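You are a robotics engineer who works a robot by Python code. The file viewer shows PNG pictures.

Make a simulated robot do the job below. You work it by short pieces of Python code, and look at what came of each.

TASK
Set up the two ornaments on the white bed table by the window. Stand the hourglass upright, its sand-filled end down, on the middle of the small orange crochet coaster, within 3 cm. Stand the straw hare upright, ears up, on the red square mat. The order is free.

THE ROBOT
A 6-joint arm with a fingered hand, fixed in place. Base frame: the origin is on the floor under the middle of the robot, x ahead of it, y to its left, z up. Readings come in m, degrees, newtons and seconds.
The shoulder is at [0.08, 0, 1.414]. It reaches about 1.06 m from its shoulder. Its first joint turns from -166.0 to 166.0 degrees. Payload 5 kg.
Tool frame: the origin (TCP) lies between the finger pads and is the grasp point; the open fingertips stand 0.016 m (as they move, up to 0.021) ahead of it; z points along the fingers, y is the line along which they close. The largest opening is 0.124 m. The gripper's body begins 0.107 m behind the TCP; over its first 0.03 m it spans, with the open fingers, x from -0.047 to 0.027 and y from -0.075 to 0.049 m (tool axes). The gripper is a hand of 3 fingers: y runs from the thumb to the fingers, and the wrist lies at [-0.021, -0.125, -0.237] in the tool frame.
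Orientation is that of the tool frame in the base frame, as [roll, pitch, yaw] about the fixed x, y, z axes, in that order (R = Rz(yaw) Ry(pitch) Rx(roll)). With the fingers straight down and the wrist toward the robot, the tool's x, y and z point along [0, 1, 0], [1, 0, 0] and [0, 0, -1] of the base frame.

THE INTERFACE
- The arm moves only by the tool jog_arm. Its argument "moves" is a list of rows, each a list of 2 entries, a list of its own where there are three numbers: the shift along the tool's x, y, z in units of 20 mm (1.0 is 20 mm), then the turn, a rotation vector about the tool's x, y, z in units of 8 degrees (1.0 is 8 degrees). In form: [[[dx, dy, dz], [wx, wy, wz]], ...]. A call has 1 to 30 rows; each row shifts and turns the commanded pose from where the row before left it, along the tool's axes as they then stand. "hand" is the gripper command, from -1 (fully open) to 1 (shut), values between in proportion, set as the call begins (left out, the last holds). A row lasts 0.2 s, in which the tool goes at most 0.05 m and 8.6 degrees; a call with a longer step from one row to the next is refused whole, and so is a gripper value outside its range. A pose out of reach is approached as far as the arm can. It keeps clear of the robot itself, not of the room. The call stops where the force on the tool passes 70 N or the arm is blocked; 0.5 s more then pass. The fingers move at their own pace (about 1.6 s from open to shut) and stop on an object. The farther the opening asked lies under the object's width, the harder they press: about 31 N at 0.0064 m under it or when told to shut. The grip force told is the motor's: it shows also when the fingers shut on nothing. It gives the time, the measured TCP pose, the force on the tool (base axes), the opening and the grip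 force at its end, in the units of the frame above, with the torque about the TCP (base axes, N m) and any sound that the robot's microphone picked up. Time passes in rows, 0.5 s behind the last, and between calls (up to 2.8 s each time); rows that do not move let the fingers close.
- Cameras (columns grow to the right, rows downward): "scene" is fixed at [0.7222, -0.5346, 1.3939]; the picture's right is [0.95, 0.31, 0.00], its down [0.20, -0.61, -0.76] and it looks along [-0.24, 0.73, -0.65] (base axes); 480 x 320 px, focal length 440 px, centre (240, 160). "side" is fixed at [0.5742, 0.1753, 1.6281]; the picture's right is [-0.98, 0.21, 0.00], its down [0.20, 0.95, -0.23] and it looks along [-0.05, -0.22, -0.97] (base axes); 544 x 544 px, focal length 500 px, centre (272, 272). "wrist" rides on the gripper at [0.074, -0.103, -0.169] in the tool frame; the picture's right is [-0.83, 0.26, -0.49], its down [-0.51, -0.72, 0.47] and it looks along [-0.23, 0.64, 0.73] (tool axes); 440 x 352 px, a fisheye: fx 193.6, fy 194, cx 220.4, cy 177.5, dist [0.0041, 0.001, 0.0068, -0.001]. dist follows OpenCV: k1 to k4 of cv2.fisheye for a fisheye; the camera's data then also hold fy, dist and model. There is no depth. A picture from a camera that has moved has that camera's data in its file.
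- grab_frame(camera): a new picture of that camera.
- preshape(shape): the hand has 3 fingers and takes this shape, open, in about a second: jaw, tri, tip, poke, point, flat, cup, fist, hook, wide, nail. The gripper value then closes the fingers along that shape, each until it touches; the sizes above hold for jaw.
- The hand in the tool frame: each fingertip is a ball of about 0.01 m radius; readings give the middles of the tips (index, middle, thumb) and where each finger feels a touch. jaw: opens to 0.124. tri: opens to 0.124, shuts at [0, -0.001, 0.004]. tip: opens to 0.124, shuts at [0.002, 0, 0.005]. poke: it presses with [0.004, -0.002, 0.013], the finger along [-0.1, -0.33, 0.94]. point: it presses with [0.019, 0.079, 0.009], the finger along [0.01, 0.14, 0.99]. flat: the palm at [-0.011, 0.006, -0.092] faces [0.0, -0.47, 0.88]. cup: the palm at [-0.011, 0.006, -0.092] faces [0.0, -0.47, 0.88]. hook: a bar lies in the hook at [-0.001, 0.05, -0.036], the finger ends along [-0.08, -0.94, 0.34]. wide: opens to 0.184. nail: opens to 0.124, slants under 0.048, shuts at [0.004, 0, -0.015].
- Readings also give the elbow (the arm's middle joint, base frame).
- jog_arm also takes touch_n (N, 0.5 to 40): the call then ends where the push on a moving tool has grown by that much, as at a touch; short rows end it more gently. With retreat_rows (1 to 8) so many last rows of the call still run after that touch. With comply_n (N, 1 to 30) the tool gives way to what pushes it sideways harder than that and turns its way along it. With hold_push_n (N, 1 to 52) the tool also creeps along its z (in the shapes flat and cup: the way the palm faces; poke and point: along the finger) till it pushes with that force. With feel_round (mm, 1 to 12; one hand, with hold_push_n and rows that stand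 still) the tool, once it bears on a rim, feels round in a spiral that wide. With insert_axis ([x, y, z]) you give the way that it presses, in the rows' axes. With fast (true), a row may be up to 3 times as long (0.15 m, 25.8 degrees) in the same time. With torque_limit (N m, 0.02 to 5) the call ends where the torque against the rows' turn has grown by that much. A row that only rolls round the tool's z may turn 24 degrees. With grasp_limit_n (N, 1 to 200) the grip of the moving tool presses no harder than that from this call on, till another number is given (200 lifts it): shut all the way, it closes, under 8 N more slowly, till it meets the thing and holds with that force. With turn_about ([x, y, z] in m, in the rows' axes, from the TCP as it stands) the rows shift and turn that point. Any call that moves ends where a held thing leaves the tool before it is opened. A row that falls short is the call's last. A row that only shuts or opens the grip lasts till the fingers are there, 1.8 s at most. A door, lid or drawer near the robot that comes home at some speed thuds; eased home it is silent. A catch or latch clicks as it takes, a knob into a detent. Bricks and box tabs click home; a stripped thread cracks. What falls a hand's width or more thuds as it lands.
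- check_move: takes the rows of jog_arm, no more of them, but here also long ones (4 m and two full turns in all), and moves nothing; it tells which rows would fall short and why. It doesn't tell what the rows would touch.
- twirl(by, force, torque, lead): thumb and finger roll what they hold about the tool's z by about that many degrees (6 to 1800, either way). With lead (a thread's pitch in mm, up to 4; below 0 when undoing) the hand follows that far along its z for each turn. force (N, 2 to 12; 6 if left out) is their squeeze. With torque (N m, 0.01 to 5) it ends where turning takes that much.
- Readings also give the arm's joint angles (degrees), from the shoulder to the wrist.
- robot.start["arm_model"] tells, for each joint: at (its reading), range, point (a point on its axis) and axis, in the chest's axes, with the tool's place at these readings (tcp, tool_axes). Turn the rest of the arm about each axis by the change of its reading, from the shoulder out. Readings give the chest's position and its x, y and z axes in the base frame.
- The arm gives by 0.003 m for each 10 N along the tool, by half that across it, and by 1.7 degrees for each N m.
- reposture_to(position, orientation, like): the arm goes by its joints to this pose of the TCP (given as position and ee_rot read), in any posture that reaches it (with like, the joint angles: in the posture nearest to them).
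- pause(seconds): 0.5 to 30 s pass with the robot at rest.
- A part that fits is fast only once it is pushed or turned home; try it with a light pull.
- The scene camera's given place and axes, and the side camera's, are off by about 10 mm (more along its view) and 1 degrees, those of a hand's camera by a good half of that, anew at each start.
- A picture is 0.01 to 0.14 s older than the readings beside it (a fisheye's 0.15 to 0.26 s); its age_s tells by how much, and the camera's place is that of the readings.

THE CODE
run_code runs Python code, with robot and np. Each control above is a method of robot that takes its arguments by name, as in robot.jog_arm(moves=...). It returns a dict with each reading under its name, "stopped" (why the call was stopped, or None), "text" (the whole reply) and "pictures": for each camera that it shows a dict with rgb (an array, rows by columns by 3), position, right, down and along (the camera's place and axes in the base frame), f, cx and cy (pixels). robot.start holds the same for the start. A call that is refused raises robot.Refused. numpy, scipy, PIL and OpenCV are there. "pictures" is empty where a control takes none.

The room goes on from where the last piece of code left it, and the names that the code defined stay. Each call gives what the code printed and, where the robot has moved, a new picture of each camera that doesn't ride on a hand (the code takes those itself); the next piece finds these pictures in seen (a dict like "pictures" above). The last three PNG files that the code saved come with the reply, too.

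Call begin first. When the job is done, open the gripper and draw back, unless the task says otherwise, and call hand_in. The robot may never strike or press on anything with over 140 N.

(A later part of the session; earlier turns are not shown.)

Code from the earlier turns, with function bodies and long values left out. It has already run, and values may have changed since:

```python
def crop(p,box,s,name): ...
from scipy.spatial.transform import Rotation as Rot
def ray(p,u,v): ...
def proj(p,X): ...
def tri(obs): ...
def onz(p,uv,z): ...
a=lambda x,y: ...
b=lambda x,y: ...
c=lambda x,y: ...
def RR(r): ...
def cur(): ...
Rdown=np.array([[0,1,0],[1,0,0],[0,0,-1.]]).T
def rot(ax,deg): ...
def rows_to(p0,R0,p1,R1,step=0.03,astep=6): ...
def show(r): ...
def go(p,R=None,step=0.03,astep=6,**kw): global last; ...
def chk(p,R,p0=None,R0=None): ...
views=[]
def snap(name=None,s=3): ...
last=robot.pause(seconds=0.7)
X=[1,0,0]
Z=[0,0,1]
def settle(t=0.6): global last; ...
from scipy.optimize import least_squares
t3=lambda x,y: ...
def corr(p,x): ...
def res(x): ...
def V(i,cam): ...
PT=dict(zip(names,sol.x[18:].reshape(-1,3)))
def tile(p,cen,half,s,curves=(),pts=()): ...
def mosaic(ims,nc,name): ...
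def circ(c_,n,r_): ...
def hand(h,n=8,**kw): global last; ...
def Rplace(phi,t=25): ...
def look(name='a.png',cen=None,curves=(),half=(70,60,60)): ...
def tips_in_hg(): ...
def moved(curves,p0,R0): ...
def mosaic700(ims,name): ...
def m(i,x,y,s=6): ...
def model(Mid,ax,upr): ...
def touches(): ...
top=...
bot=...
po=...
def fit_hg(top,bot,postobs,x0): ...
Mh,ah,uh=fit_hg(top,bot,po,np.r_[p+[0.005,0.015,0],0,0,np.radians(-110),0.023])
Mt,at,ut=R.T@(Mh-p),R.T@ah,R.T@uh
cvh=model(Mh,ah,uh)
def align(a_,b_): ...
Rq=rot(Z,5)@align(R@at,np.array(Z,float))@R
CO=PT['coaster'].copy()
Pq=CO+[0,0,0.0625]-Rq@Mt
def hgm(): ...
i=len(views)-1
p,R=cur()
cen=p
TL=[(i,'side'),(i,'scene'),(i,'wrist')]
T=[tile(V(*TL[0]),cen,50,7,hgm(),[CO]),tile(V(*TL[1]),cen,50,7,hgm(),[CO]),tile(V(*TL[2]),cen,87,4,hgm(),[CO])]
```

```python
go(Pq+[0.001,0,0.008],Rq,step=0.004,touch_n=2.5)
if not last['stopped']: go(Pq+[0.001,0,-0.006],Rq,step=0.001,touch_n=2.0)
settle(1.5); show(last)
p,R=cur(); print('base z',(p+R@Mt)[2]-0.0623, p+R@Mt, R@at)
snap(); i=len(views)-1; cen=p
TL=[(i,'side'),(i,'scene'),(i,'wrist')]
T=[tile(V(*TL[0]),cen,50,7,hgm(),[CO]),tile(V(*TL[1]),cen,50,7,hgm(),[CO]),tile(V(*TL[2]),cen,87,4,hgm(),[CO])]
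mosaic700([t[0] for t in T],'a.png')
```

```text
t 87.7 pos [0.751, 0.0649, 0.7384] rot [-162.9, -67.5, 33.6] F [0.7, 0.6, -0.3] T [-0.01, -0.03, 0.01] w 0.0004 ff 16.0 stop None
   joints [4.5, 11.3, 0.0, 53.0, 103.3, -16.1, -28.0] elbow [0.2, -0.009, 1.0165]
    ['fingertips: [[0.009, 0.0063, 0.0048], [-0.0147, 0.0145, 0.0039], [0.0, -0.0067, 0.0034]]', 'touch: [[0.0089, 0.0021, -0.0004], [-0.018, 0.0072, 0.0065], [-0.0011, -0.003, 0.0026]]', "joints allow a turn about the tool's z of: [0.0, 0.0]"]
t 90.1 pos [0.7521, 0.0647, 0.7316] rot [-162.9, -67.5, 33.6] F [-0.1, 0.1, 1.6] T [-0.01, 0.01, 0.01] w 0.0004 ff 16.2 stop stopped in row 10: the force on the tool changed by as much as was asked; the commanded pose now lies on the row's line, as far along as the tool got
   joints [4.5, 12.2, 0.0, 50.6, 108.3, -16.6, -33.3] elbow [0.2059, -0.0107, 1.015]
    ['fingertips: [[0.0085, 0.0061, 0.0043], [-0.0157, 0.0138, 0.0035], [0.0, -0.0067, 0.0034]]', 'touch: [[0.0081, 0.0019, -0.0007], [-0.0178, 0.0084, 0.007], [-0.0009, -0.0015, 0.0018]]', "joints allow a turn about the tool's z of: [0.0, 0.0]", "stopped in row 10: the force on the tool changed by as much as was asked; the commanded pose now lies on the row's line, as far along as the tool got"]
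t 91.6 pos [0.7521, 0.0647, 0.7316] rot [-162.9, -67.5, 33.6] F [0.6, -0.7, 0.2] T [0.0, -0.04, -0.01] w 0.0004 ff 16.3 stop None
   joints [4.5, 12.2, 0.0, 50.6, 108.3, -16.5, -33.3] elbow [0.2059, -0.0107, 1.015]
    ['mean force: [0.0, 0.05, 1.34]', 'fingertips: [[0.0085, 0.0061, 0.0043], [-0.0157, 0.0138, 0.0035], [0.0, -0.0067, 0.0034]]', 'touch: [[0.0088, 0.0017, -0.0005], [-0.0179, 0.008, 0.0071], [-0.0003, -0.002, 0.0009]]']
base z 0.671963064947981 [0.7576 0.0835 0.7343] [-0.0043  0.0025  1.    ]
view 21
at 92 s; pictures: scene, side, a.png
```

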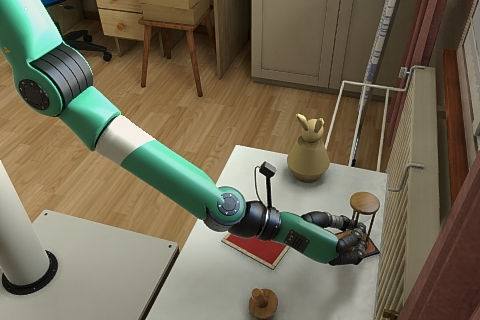

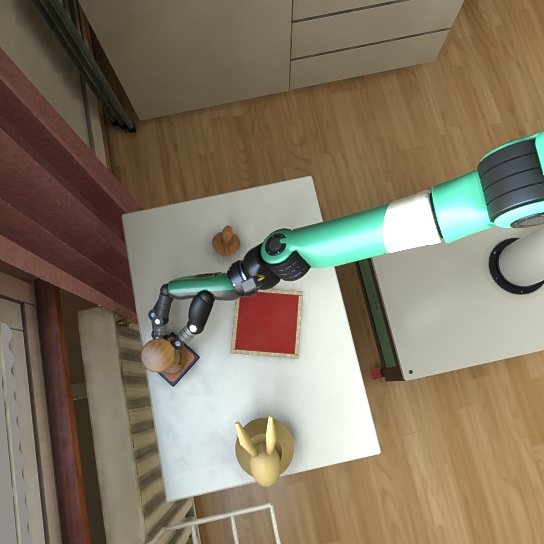

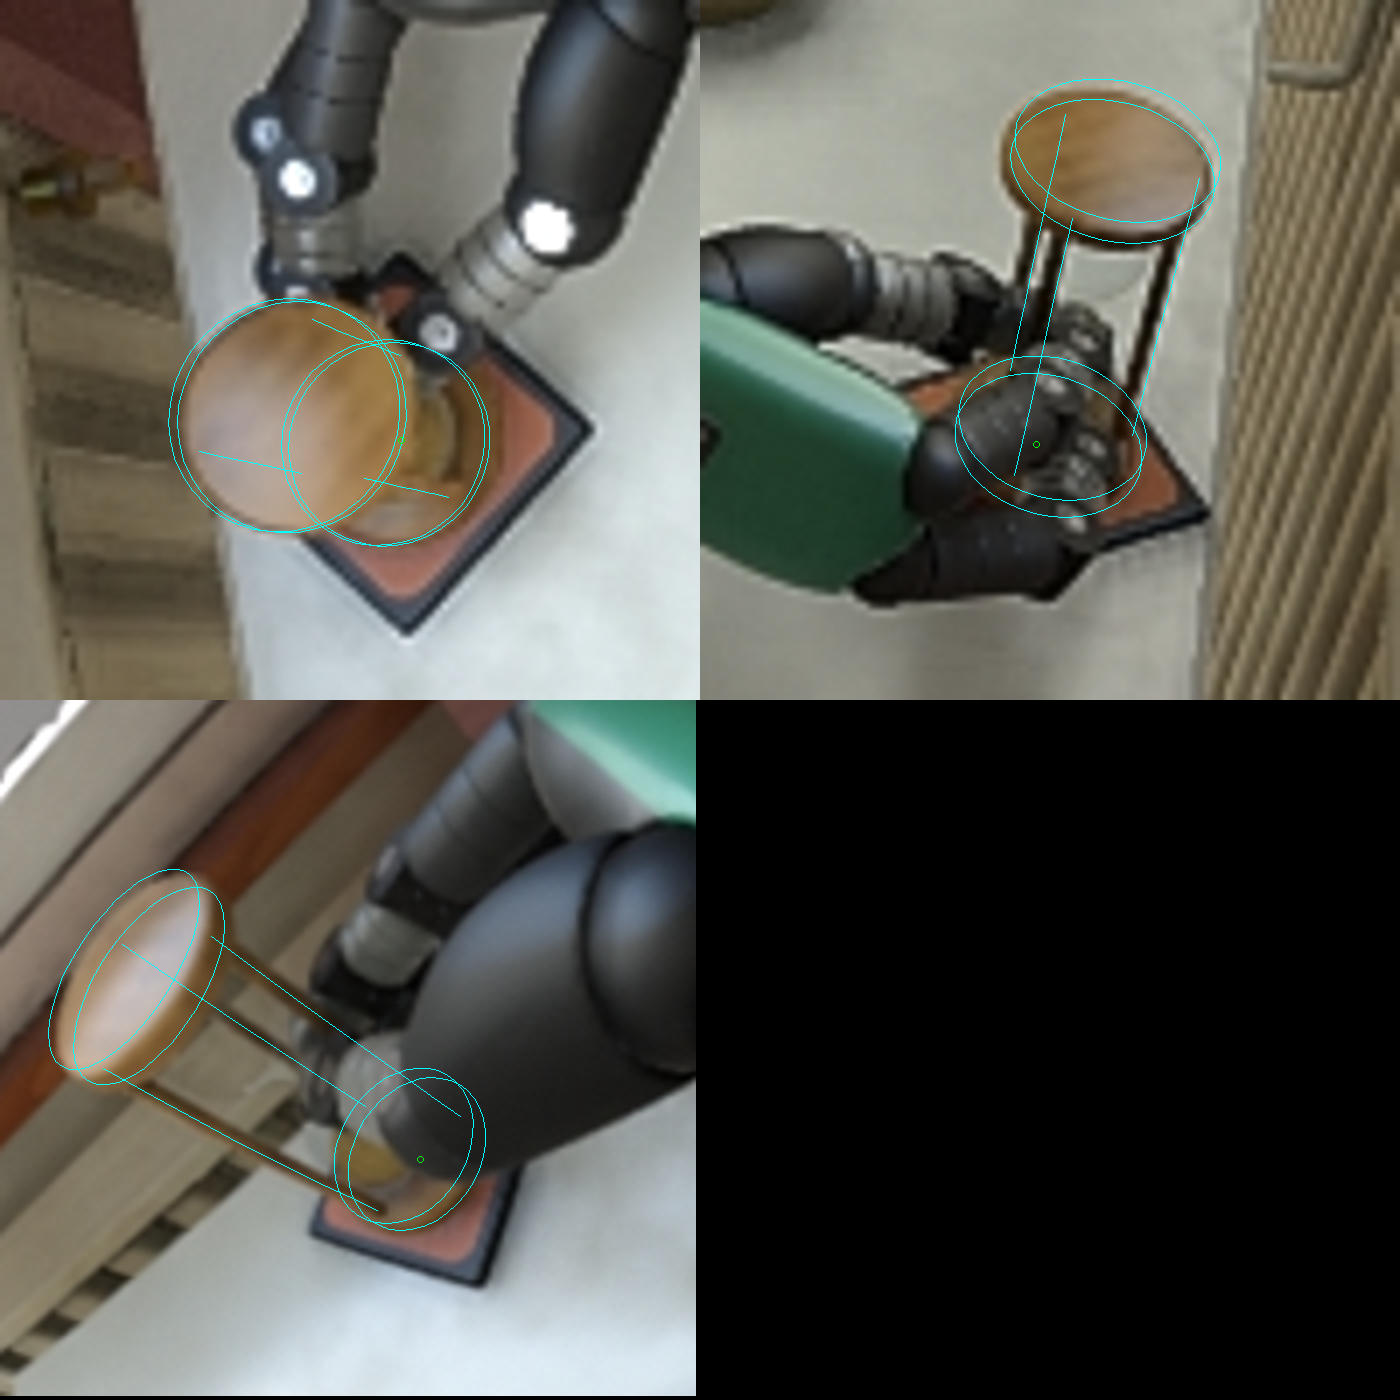

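```python
hand(1,n=3,grasp_limit_n=4)
for h in(0.85,0.6,0.3,-0.1): hand(h,n=3)
snap(); i=len(views)-1
TL=[(i,'side'),(i,'scene'),(i,'wrist')]
T=[tile(V(*TL[0]),cen,50,7,hgm(),[CO]),tile(V(*TL[1]),cen,50,7,hgm(),[CO]),tile(V(*TL[2]),cen,87,4,hgm(),[CO])]
mosaic700([t[0] for t in T],'a.png')
```

```text
t 92.6 pos [0.7521, 0.0646, 0.7316] rot [-162.9, -67.5, 33.6] F [0.6, -0.6, 1.4] T [0.01, -0.07, 0.0] w 0.0 ff 5.0 stop None
   joints [4.5, 12.2, 0.0, 50.5, 108.3, -16.6, -33.3] elbow [0.2055, -0.008, 1.0157]
    ['mean force: [-0.18, -0.24, 1.2]', 'fingertips: [[0.0078, 0.0059, 0.0054], [-0.0162, 0.0148, 0.0052], [-0.0003, -0.0081, 0.0032]]', 'touch: [[0.0091, 0.0024, -0.0007], [-0.0167, 0.0054, 0.0046], [0.0001, -0.0013, 0.0002]]', "joints allow a turn about the tool's z of: [0.0, 0.0]"]
t 94.1 pos [0.7522, 0.0647, 0.7315] rot [-162.9, -67.5, 33.6] F [0.1, -0.8, -0.4] T [-0.01, 0.02, 0.0] w 0.0092 ff 0.0 stop None
   joints [4.5, 12.3, 0.0, 50.5, 108.3, -16.6, -33.3] elbow [0.2055, -0.008, 1.0157]
    ['mean force: [-0.04, -0.1, 0.19]', 'fingertips: [[0.0077, 0.0145, 0.0052], [-0.0162, 0.0133, 0.005], [0.0002, -0.0149, 0.0037]]', "joints allow a turn about the tool's z of: [0.0, 0.0]"]
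t 95.3 pos [0.7521, 0.0648, 0.7314] rot [-162.9, -67.5, 33.6] F [1.1, 0.0, 0.6] T [0.0, 0.02, 0.0] w 0.024 ff 0.1 stop None
   joints [4.5, 12.2, 0.0, 50.5, 108.3, -16.6, -33.3] elbow [0.2055, -0.008, 1.0157]
    ['mean force: [0.17, 0.06, -0.08]', 'fingertips: [[0.008, 0.0221, 0.0045], [-0.0168, 0.0221, 0.0053], [-0.0007, -0.0226, 0.0041]]', "joints allow a turn about the tool's z of: [0.0, 0.0]"]
t 96.5 pos [0.7521, 0.0647, 0.7315] rot [-162.9, -67.5, 33.6] F [-0.4, -1.0, 0.0] T [0.02, -0.01, 0.0] w 0.0432 ff 0.0 stop None
   joints [4.5, 12.2, 0.0, 50.5, 108.3, -16.6, -33.3] elbow [0.2055, -0.008, 1.0157]
    ['mean force: [0.03, -0.2, -0.19]', 'fingertips: [[0.0086, 0.0303, 0.0053], [-0.0164, 0.0307, 0.0049], [0.0005, -0.0328, 0.0038]]', "joints allow a turn about the tool's z of: [0.0, 0.0]"]
t 97.9 pos [0.7521, 0.0647, 0.7314] rot [-162.9, -67.5, 33.6] F [-0.3, 0.5, -0.5] T [0.02, -0.01, 0.0] w 0.0647 ff 0.1 stop None
   joints [4.5, 12.2, 0.0, 50.5, 108.3, -16.6, -33.3] elbow [0.2055, -0.008, 1.0157]
    ['mean force: [-0.38, 0.11, -0.04]', 'fingertips: [[0.0087, 0.0428, 0.0054], [-0.0155, 0.0429, 0.0056], [-0.0004, -0.0443, 0.0039]]', "joints allow a turn about the tool's z of: [0.0, 0.0]"]
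view 22
at 98 s; pictures: scene, side, a.png
```

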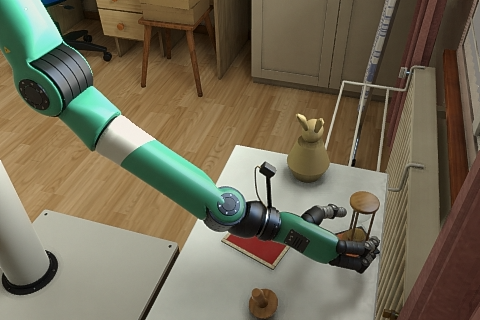

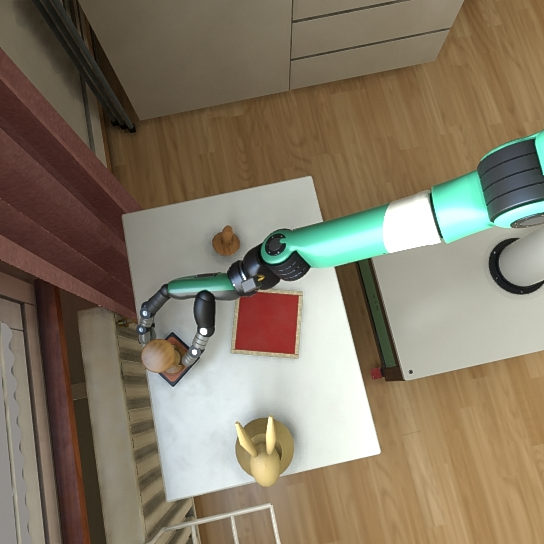

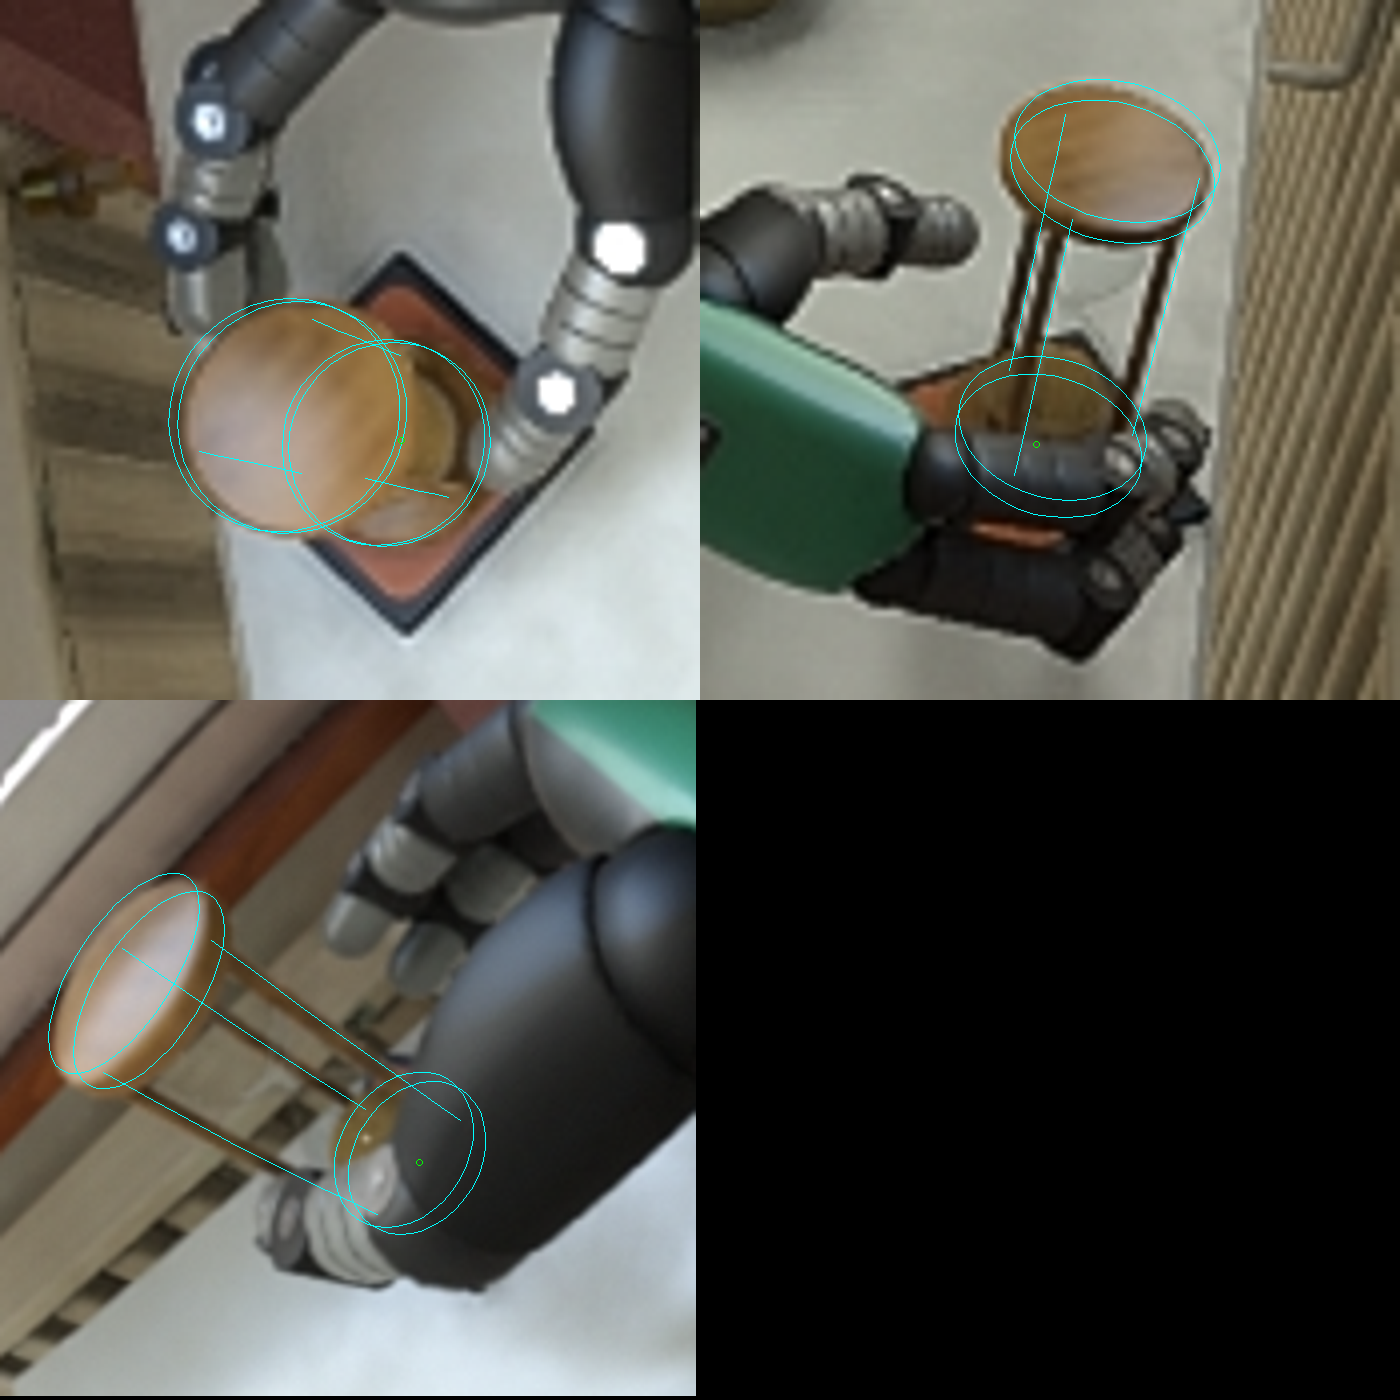

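```python
p,R=cur()
p1=p-0.06*R[:,2]+[0,0,0.008]
print(chk(p1+[-0.02,0,0.09],R,p1,R))
go(p1,R,step=0.006,touch_n=3)
if not last['stopped']:
    go(p1+[-0.02,0,0.09],R,step=0.012)
    print(chk([0.62,0.04,0.87],rot(X,40)@Rdown))
    go([0.62,0.04,0.87],rot(X,40)@Rdown,step=0.015,astep=4); settle()
    v=snap('a.png'); 
```

```text
every row is in reach
fingertips at the last pose, as now bent (base frame): [[0.735, -0.002, 0.853], [0.727, -0.007, 0.83], [0.666, 0.051, 0.856]]
t 100.8 pos [0.7151, 0.0204, 0.7634] rot [-162.9, -67.5, 33.6] F [-0.6, -0.7, 0.5] T [-0.03, -0.01, -0.02] w 0.0647 ff 0.1 stop None
   joints [11.1, 4.6, 0.0, 66.0, 81.5, -22.0, -7.8] elbow [0.1502, -0.0135, 1.0045]
    ['fingertips: [[0.0087, 0.0428, 0.0054], [-0.0155, 0.0429, 0.0056], [-0.0004, -0.0443, 0.0039]]', "joints allow a turn about the tool's z of: [0.0, 0.0]"]
t 102.7 pos [0.6982, 0.0204, 0.8494] rot [-163.2, -67.4, 34.1] F [-0.1, 0.2, -0.2] T [-0.03, 0.01, 0.03] w 0.0647 ff 0.1 stop None
   joints [11.6, -1.8, 0.0, 87.7, 51.7, -28.8, 24.8] elbow [0.109, -0.0032, 0.9996]
    ['fingertips: [[0.0087, 0.0428, 0.0054], [-0.0155, 0.0429, 0.0056], [-0.0004, -0.0443, 0.0039]]', "joints allow a turn about the tool's z of: [180.0, 0.0]"]
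every row is in reach
fingertips at the last pose, as now bent (base frame): [[0.665, 0.05, 0.873], [0.665, 0.031, 0.857], [0.578, 0.043, 0.868]]
t 105.7 pos [0.6223, 0.0397, 0.8719] rot [179.9, -40.2, 89.9] F [-0.3, 1.1, 1.0] T [0.01, 0.01, -0.03] w 0.0648 ff 0.0 stop None
   joints [17.2, 3.9, 0.0, 98.0, 44.3, -73.3, -5.1] elbow [0.1426, -0.02, 1.001]
    ['fingertips: [[0.0087, 0.0428, 0.0054], [-0.0155, 0.0429, 0.0056], [-0.0004, -0.0443, 0.0039]]', "joints allow a turn about the tool's z of: [90.0, -110.0]"]
view 23
at 106 s; pictures: scene, side, a.png
```

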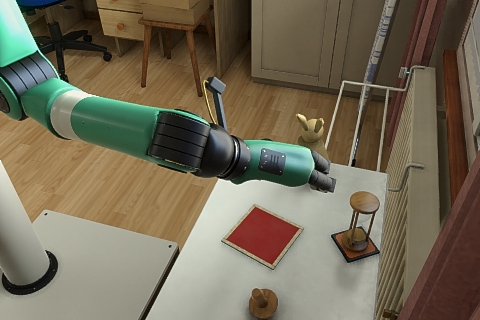

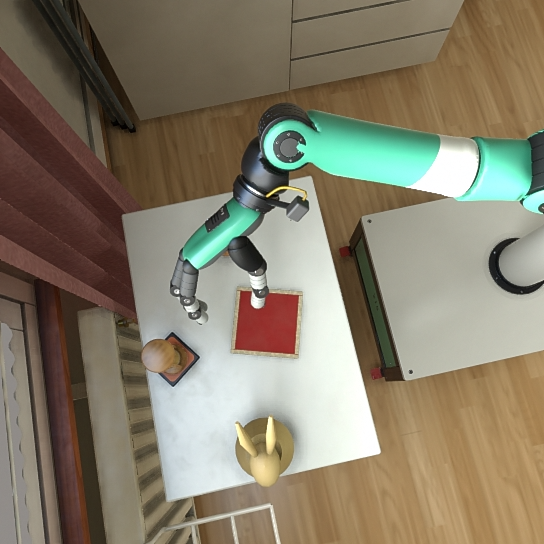

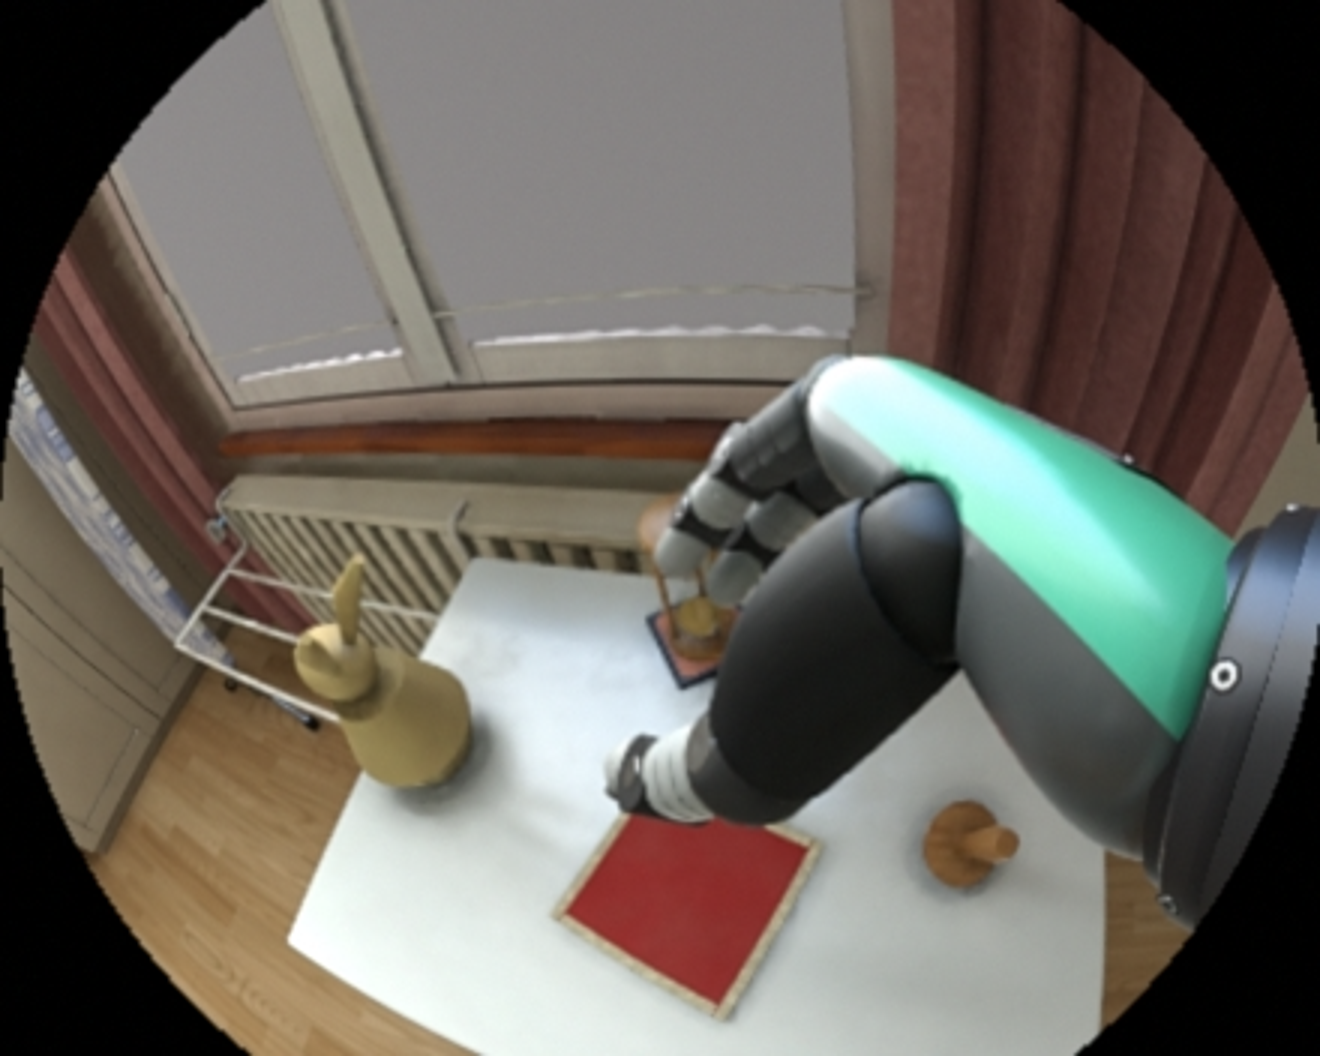

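```python
go([0.47,0.08,0.85],Rdown)
go([0.47,0.20,0.76],Rdown); settle(); snap(); ih=len(views)-1
cen=np.array([0.617,0.27,0.77])
TL=[(0,'side'),(0,'scene'),(ih,'wrist'),(4,'wrist')]
SS=[6,7,4,6]
T=[tile(V(*t),cen,int(350/s_),s_) for t,s_ in zip(TL,SS)]
mosaic700([t[0] for t in T],'a.png')
```

```text
t 108.2 pos [0.4718, 0.0784, 0.8508] rot [-179.7, -0.9, 90.0] F [0.0, 0.0, 0.1] T [-0.01, 0.0, 0.01] w 0.0648 ff 0.1 stop None
   joints [-11.2, -17.6, 0.0, 126.6, -6.3, -72.8, 11.4] elbow [-0.0092, -0.0187, 1.0052]
    ['fingertips: [[0.0087, 0.0428, 0.0054], [-0.0155, 0.0429, 0.0056], [-0.0004, -0.0443, 0.0039]]', "joints allow a turn about the tool's z of: [70.0, -100.0]"]
t 108.6 pos [0.4711, 0.0856, 0.8444] rot [-179.5, -0.8, 90.0] F [0.4, 0.0, -0.1] T [-0.01, 0.0, 0.0] w 0.0648 ff 0.0 stop None
   joints [-12.7, -17.5, 0.0, 125.6, -7.2, -72.2, 12.9] elbow [-0.0074, -0.0167, 1.0073]
    ['fingertips: [[0.0087, 0.0428, 0.0054], [-0.0155, 0.0429, 0.0056], [-0.0004, -0.0443, 0.0039]]', "out of reach, approached as far as the arm can: row 1 (row 1: the arm would meet the robot's body; short by 0.016 m and 0.0 degrees)", "joints allow a turn about the tool's z of: [70.0, -100.0]"]
view 24
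at 109 s; pictures: scene, side, a.png
```

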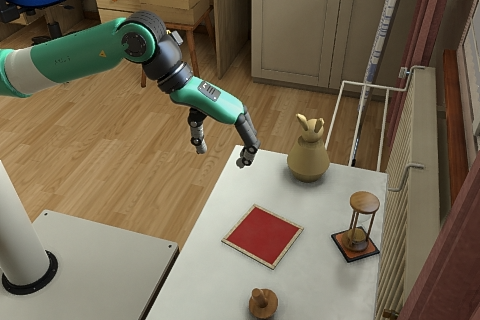

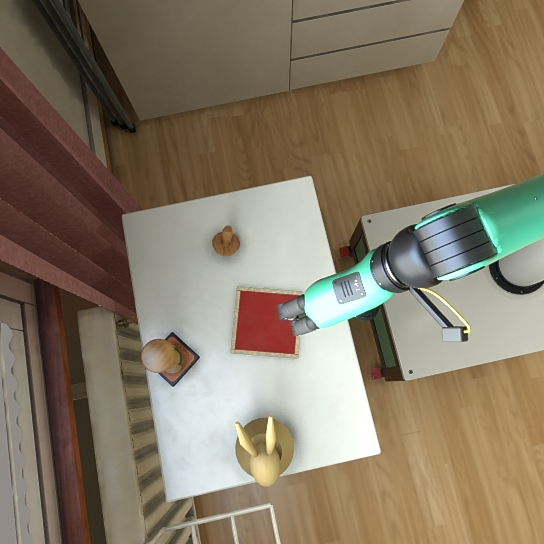

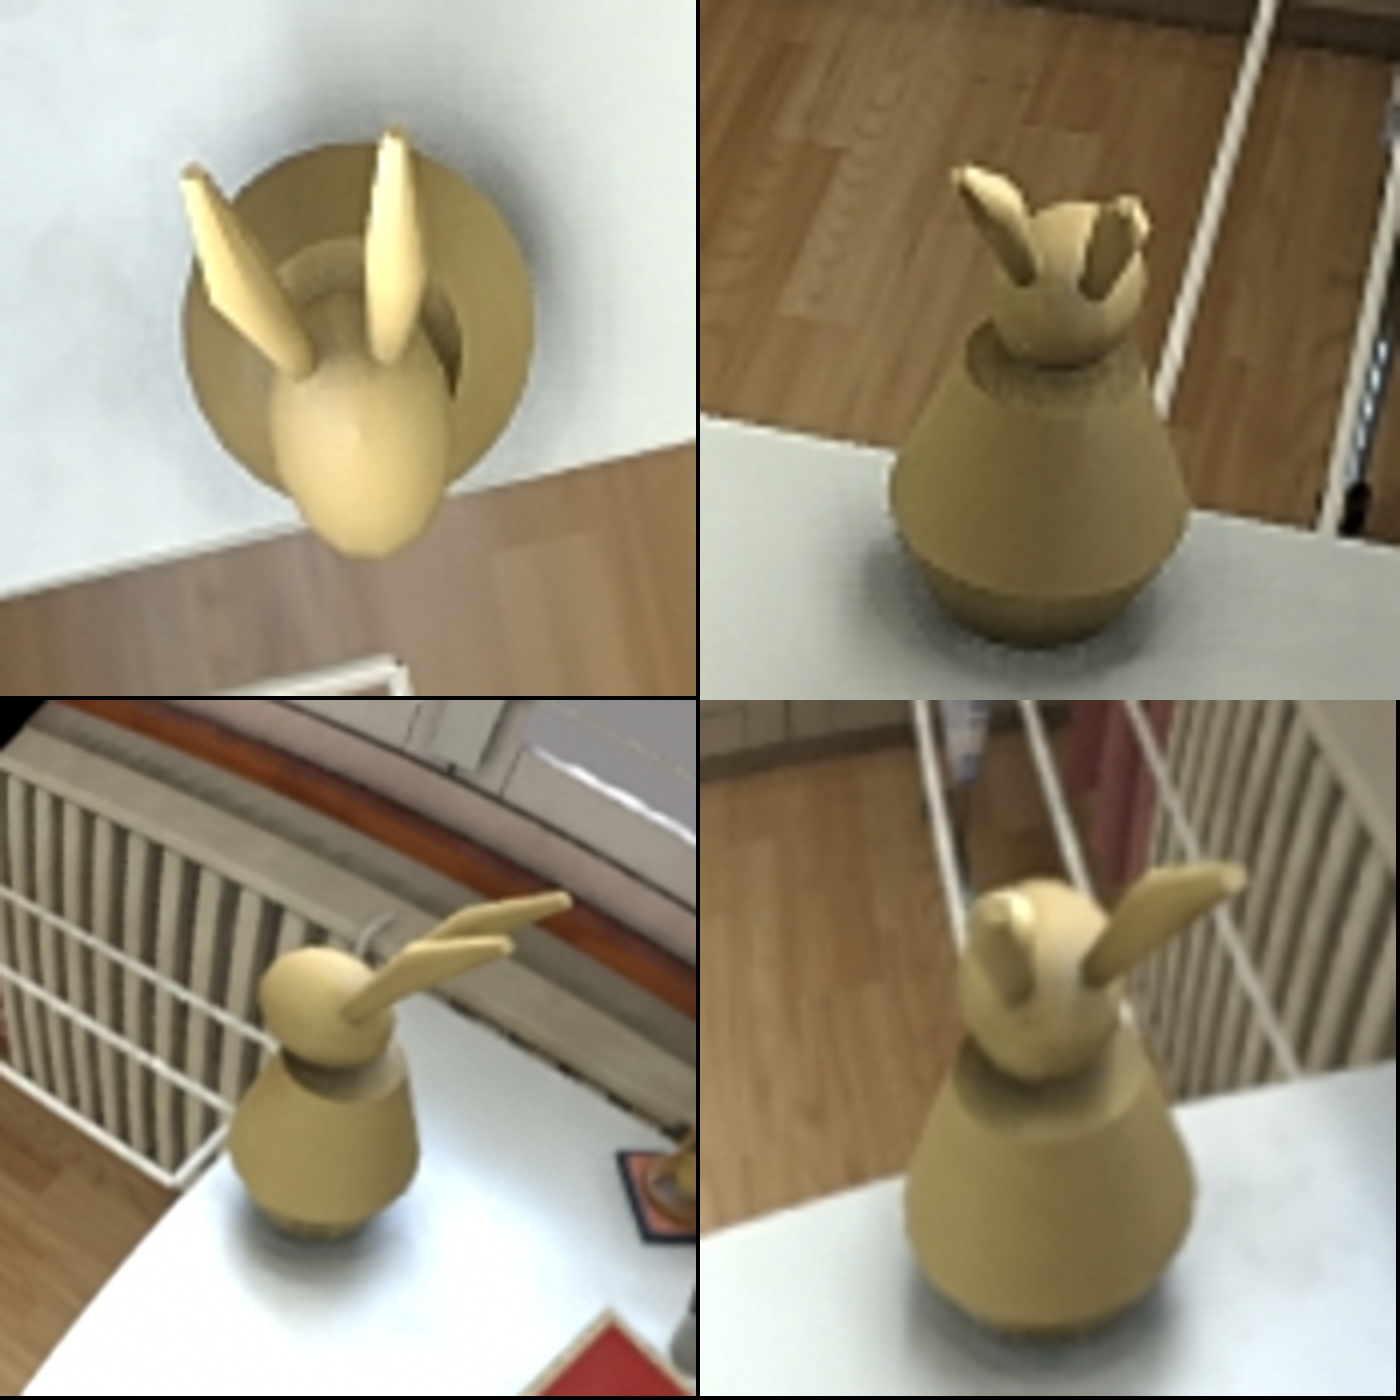

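```python
def mm(i,x,y): return m(i,x,y,SS[i])
# head ellipsoid
hp=[mm(0,*q) for q in((271,420),(448,420),(375,558),(300,510),(437,500))]+[mm(1,*q) for q in((995,310),(1146,280),(1070,201),(1070,368),(1128,335))]+[mm(2,*q) for q in((259,995),(315,946),(345,1066),(393,1030),(285,1045))]+[mm(3,*q) for q in((959,980),(1045,879),(1050,1082),(1117,1030),(985,1050))]
def f(x):
    out=[]
    for p,uv in hp:
        o,d=ray(p,*uv); s=x[3:6]; o2=(o-x[:3])/s; d2=d/s; d2/=np.linalg.norm(d2)
        out.append((np.linalg.norm(np.cross(o2,d2))-1)*25)
    return out
s_=least_squares(f,[0.617,0.28,0.80,0.024,0.03,0.024],x_scale=0.01);HD=s_.x;print('head',HD,np.round(s_.fun,1))
def ringfit(obs,x0):
    def f(x): return [1000*(np.linalg.norm(onz(p,uv,x[2])[:2]-x[:2])-x[3]) for p,uv in obs]
    s=least_squares(f,x0,x_scale=0.01);print(s.x,np.round(s.fun,1));return s.x
R1=ringfit([mm(0,*q) for q in((182,325),(535,320),(350,141),(240,462),(490,447))]+[mm(1,*q) for q in((888,492),(1190,515),(1040,595),(950,575))]+[mm(2,*q) for q in((227,1135),(420,1160),(320,1220))]+[mm(3,*q) for q in((904,1205),(1196,1195))],[0.617,0.27,0.70,0.052])
R2=ringfit([mm(0,*q) for q in((350,238),(285,268),(463,350))]+[mm(1,*q) for q in((963,355),(1050,408),(1130,380))]+[mm(2,*q) for q in((345,1103),(405,1075),(295,1078))]+[mm(3,*q) for q in((953,1085),(1050,1142),(1143,1080))],[0.617,0.27,0.76,0.03])
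print('earbase',tri([mm(0,388,358),mm(1,1025,280),mm(2,348,1015),mm(3,1020,997)]),tri([mm(0,303,372),mm(1,1092,292),mm(3,1092,977)]))
hcv=[circ(R1[:3],Z,R1[3]),circ(R2[:3],Z,R2[3]),circ(np.r_[R1[:2],0.664],Z,0.032)]
th=np.linspace(0,2*np.pi,40)
for a1,a2 in((0,1),(0,2),(1,2)):
    hcv.append([HD[:3]+np.eye(3)[a1]*HD[3+a1]*np.cos(t)+np.eye(3)[a2]*HD[3+a2]*np.sin(t) for t in th])
mosaic700([tile(V(*t),cen,int(350/s_),s_,hcv)[0] for t,s_ in zip([(0,'side'),(0,'scene'),(8,'wrist'),(19,'scene')],[6,7,4,7])],'a.png')
```

```text
head [0.6172 0.2868 0.785  0.0239 0.0335 0.0252] [-0.9 -0.9  0.1 -0.4 -1.1  0.9  0.2 -0.1 -0.6  0.4  1.   0.9 -0.8 -0.8
 -0.2  0.5 -0.5  0.7  0.9  0.5]
[0.6162 0.2718 0.7049 0.0511] [ 0.   0.4  0.7 -0.9 -0.6  0.6  0.4 -0.4  1.6  1.5 -1.  -2.  -0.8  0.4]
[0.6151 0.2705 0.7667 0.0288] [-0.6 -0.6  0.1 -0.  -1.4 -0.9  0.3 -0.5 -0.1 -0.4  1.9  2.2]
earbase (array([0.6062, 0.2706, 0.7959]), array([0.001 , 0.0019, 0.0012, 0.0019])) (array([0.6278, 0.27  , 0.7965]), array([0.0009, 0.0015, 0.0005]))
at 109 s; pictures: a.png
```

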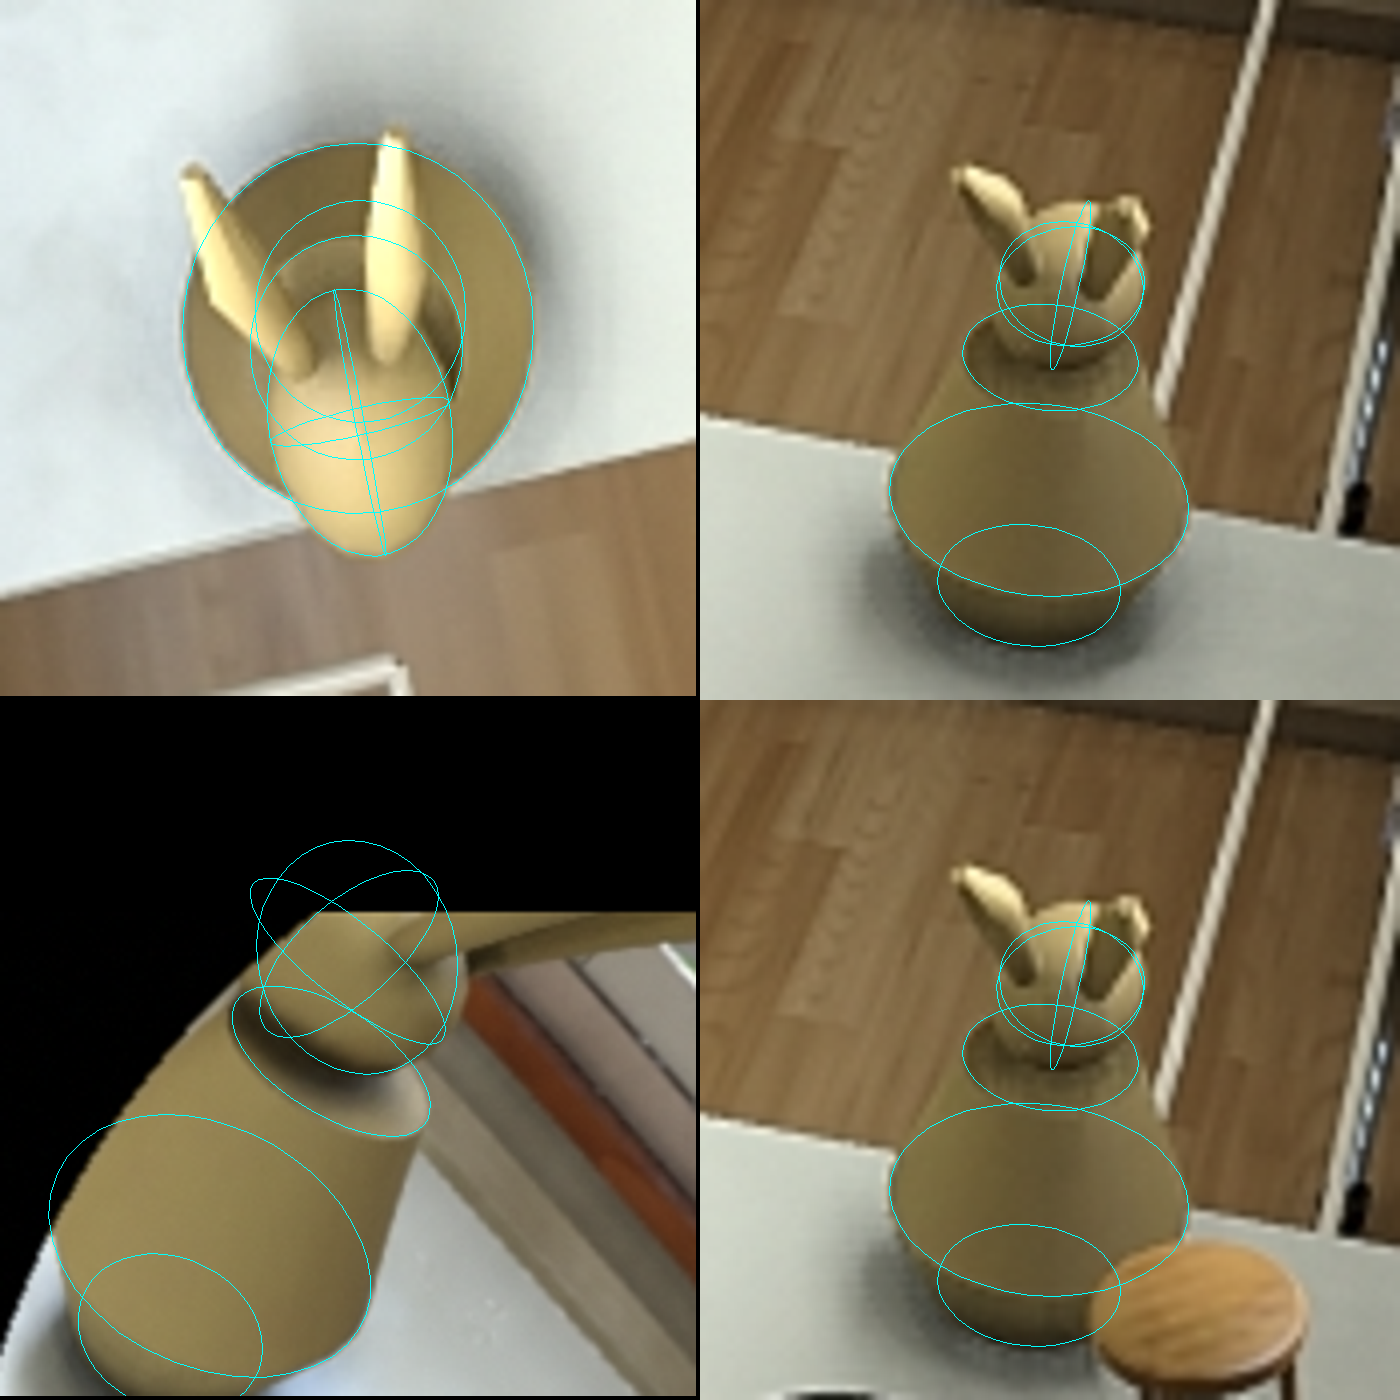

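```python
Rh=rot(X,-10)@Rdown
Ph=np.array([0.6172,0.287,0.780])-0.004*Rh[:,2]
MC=(PT['mat2']+PT['mat3'])/2; print('mat centre',MC)
print(chk([0.52,0.10,0.95],Rdown))
go([0.52,0.10,0.95],Rdown)
hand(-0.45,n=4)
print(chk(Ph,Rh,Ph-0.16*Rh[:,2],Rh))
go(Ph-0.17*Rh[:,2],Rh)
go(Ph-0.06*Rh[:,2],Rh,step=0.012,touch_n=3); settle()
look(cen=HD[:3]+[0,0,0.01],curves=hcv,half=(87,58,58))
```

```text
mat centre [0.5659 0.0514 0.6682]
every row is in reach
fingertips at the last pose, as now bent (base frame): [[0.562, 0.111, 0.946], [0.563, 0.086, 0.946], [0.475, 0.101, 0.947]]
t 110.3 pos [0.5192, 0.1021, 0.9497] rot [179.7, 0.4, 90.0] F [-0.5, 0.0, 0.3] T [0.02, -0.01, -0.01] w 0.065 ff 0.0 stop None
   joints [-14.7, -4.5, 0.0, 131.6, -9.2, -90.8, 11.4] elbow [0.0869, 0.0009, 0.998]
    ['fingertips: [[0.0087, 0.0428, 0.0054], [-0.0155, 0.0429, 0.0056], [-0.0004, -0.0443, 0.0039]]', "joints allow a turn about the tool's z of: [50.0, -80.0]"]
t 111.7 pos [0.5192, 0.102, 0.9501] rot [179.7, 0.4, 90.1] F [-0.2, -0.5, 0.0] T [-0.02, -0.02, 0.0] w 0.0897 ff 0.1 stop None
   joints [-14.6, -4.5, 0.0, 131.7, -9.1, -90.9, 11.3] elbow [0.0869, 0.0009, 0.998]
    ['mean force: [0.18, 0.19, -0.19]', 'fingertips: [[0.0087, 0.0546, 0.0045], [-0.0149, 0.0541, 0.005], [-0.0012, -0.0548, 0.0045]]', "joints allow a turn about the tool's z of: [50.0, -80.0]"]
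every row is in reach
fingertips at the last pose, as now bent (base frame): [[0.672, 0.296, 0.779], [0.672, 0.272, 0.783], [0.563, 0.286, 0.782]]
t 113.8 pos [0.6154, 0.3188, 0.9531] rot [-179.8, 9.8, 89.7] F [0.9, 0.1, 1.1] T [0.04, -0.04, -0.01] w 0.0897 ff 0.0 stop None
   joints [-39.4, 22.1, 0.0, 97.5, -29.3, -93.5, 27.6] elbow [0.2287, 0.1214, 1.0428]
    ['fingertips: [[0.0087, 0.0546, 0.0045], [-0.0149, 0.0541, 0.005], [-0.0001, -0.0551, 0.0031]]', "joints allow a turn about the tool's z of: [50.0, -130.0]"]
t 118.6 pos [0.6198, 0.298, 0.8428] rot [180.0, 10.0, 90.1] F [0.1, -0.2, -0.4] T [-0.02, -0.02, -0.02] w 0.0897 ff 0.0 stop None
   joints [-37.3, 16.3, 0.0, 88.2, -28.9, -79.2, 32.9] elbow [0.2036, 0.0964, 1.0244]
    ['fingertips: [[0.0087, 0.0546, 0.0045], [-0.0149, 0.0541, 0.005], [-0.0001, -0.0551, 0.0031]]', "joints allow a turn about the tool's z of: [90.0, -140.0]"]
view 25
at 119 s; pictures: scene, side, a.png
```

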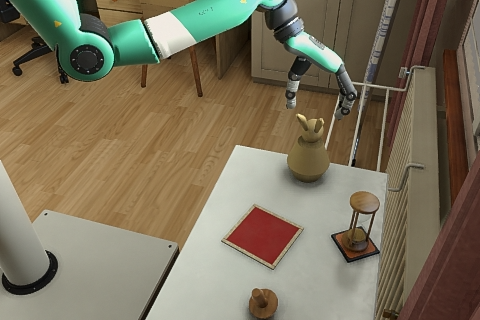

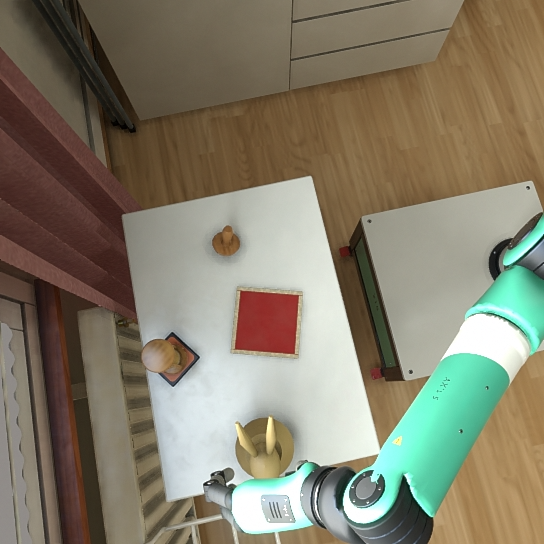

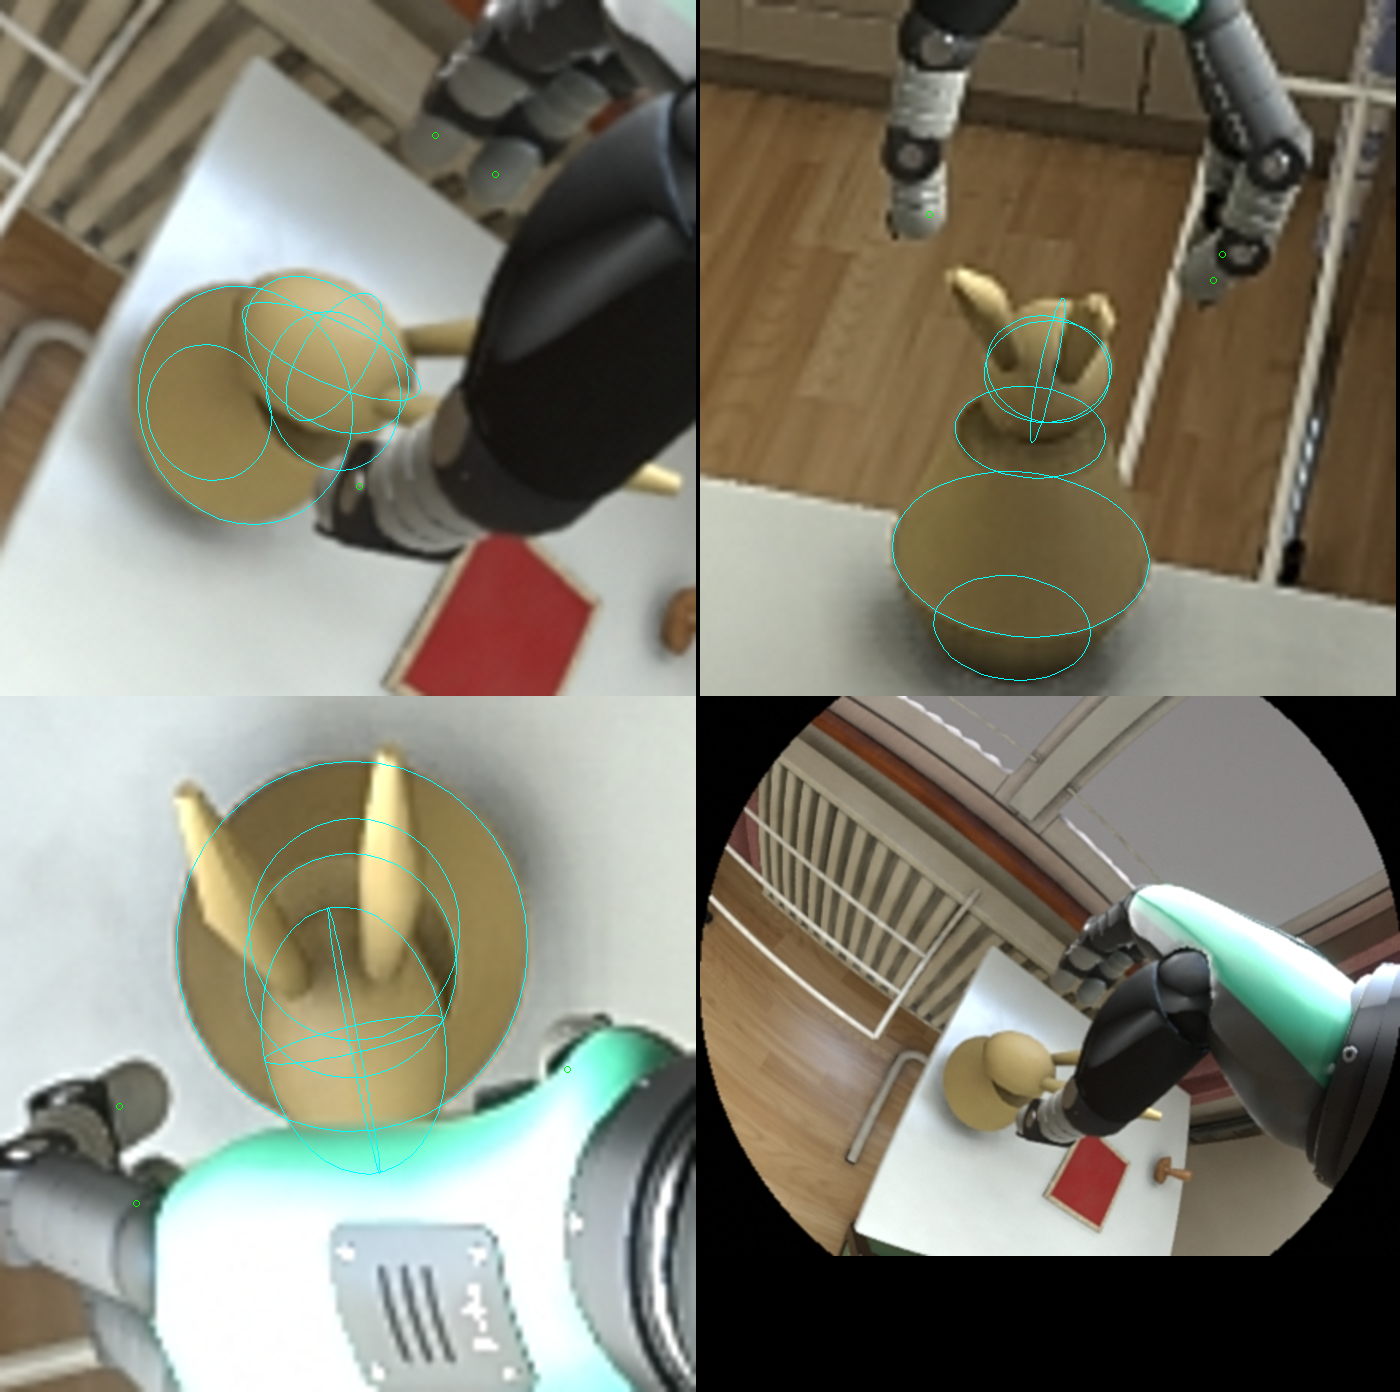

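```python
Ph=Ph+[0,0.001,0]
go(Ph,Rh,step=0.006,touch_n=2.5); settle()
p,R=cur()
if np.linalg.norm(p-Ph)>0.0012 and np.linalg.norm(p-Ph)<0.005:
    go(Ph,Rh,step=0.002,touch_n=2.5); settle()
p,R=cur(); print(p-Ph)
if np.linalg.norm(p-Ph)<0.004:
    hand(1,n=12,grasp_limit_n=4)
    p,R=cur()
    print([p+R@np.array(t)-HD[:3] for t in last['fingertips']])
look(cen=HD[:3]+[0,0,0.01],curves=hcv,half=(87,58,58))
```

```text
t 122.0 pos [0.6175, 0.287, 0.7836] rot [180.0, 10.0, 90.2] F [0.7, 0.2, -0.7] T [0.02, 0.02, -0.03] w 0.0897 ff 0.1 stop None
   joints [-36.7, 14.7, 0.0, 81.2, -29.7, -71.4, 36.6] elbow [0.1939, 0.0883, 1.0212]
    ['fingertips: [[0.0087, 0.0546, 0.0045], [-0.0149, 0.0541, 0.005], [-0.0001, -0.0551, 0.0031]]', "joints allow a turn about the tool's z of: [80.0, -130.0]"]
t 123.3 pos [0.6171, 0.2883, 0.7844] rot [180.0, 10.0, 90.2] F [0.0, 0.8, -1.3] T [-0.02, -0.02, 0.0] w 0.0897 ff 0.1 stop None
   joints [-36.8, 14.7, 0.0, 81.3, -29.8, -71.5, 36.7] elbow [0.1939, 0.0883, 1.0212]
    ['fingertips: [[0.0087, 0.0546, 0.0045], [-0.0149, 0.0541, 0.005], [-0.0001, -0.0551, 0.0031]]', "joints allow a turn about the tool's z of: [80.0, -130.0]"]
[-0.0001 -0.0004  0.0005]
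t 128.1 pos [0.6171, 0.2883, 0.7843] rot [180.0, 10.0, 90.2] F [-0.2, 0.1, -0.7] T [-0.02, -0.01, 0.02] w 0.0389 ff 4.8 stop None
   joints [-36.8, 14.7, 0.0, 81.3, -29.8, -71.5, 36.8] elbow [0.1939, 0.0883, 1.0212]
    ['mean force: [0.04, -0.05, -0.09]', 'fingertips: [[0.0099, 0.0277, 0.0052], [-0.0166, 0.0261, 0.0052], [-0.0003, -0.0345, 0.0046]]', 'touch: [[0.0074, 0.0212, 0.0036], [-0.0118, 0.0187, 0.0039], [0.0021, -0.0244, 0.0042]]', "joints allow a turn about the tool's z of: [80.0, -130.0]"]
[array([ 0.0276,  0.0104, -0.0075]), array([ 0.0261, -0.0157, -0.0029]), array([-0.0346,  0.0003, -0.0051])]
view 26
at 128 s; pictures: scene, side, a.png
```

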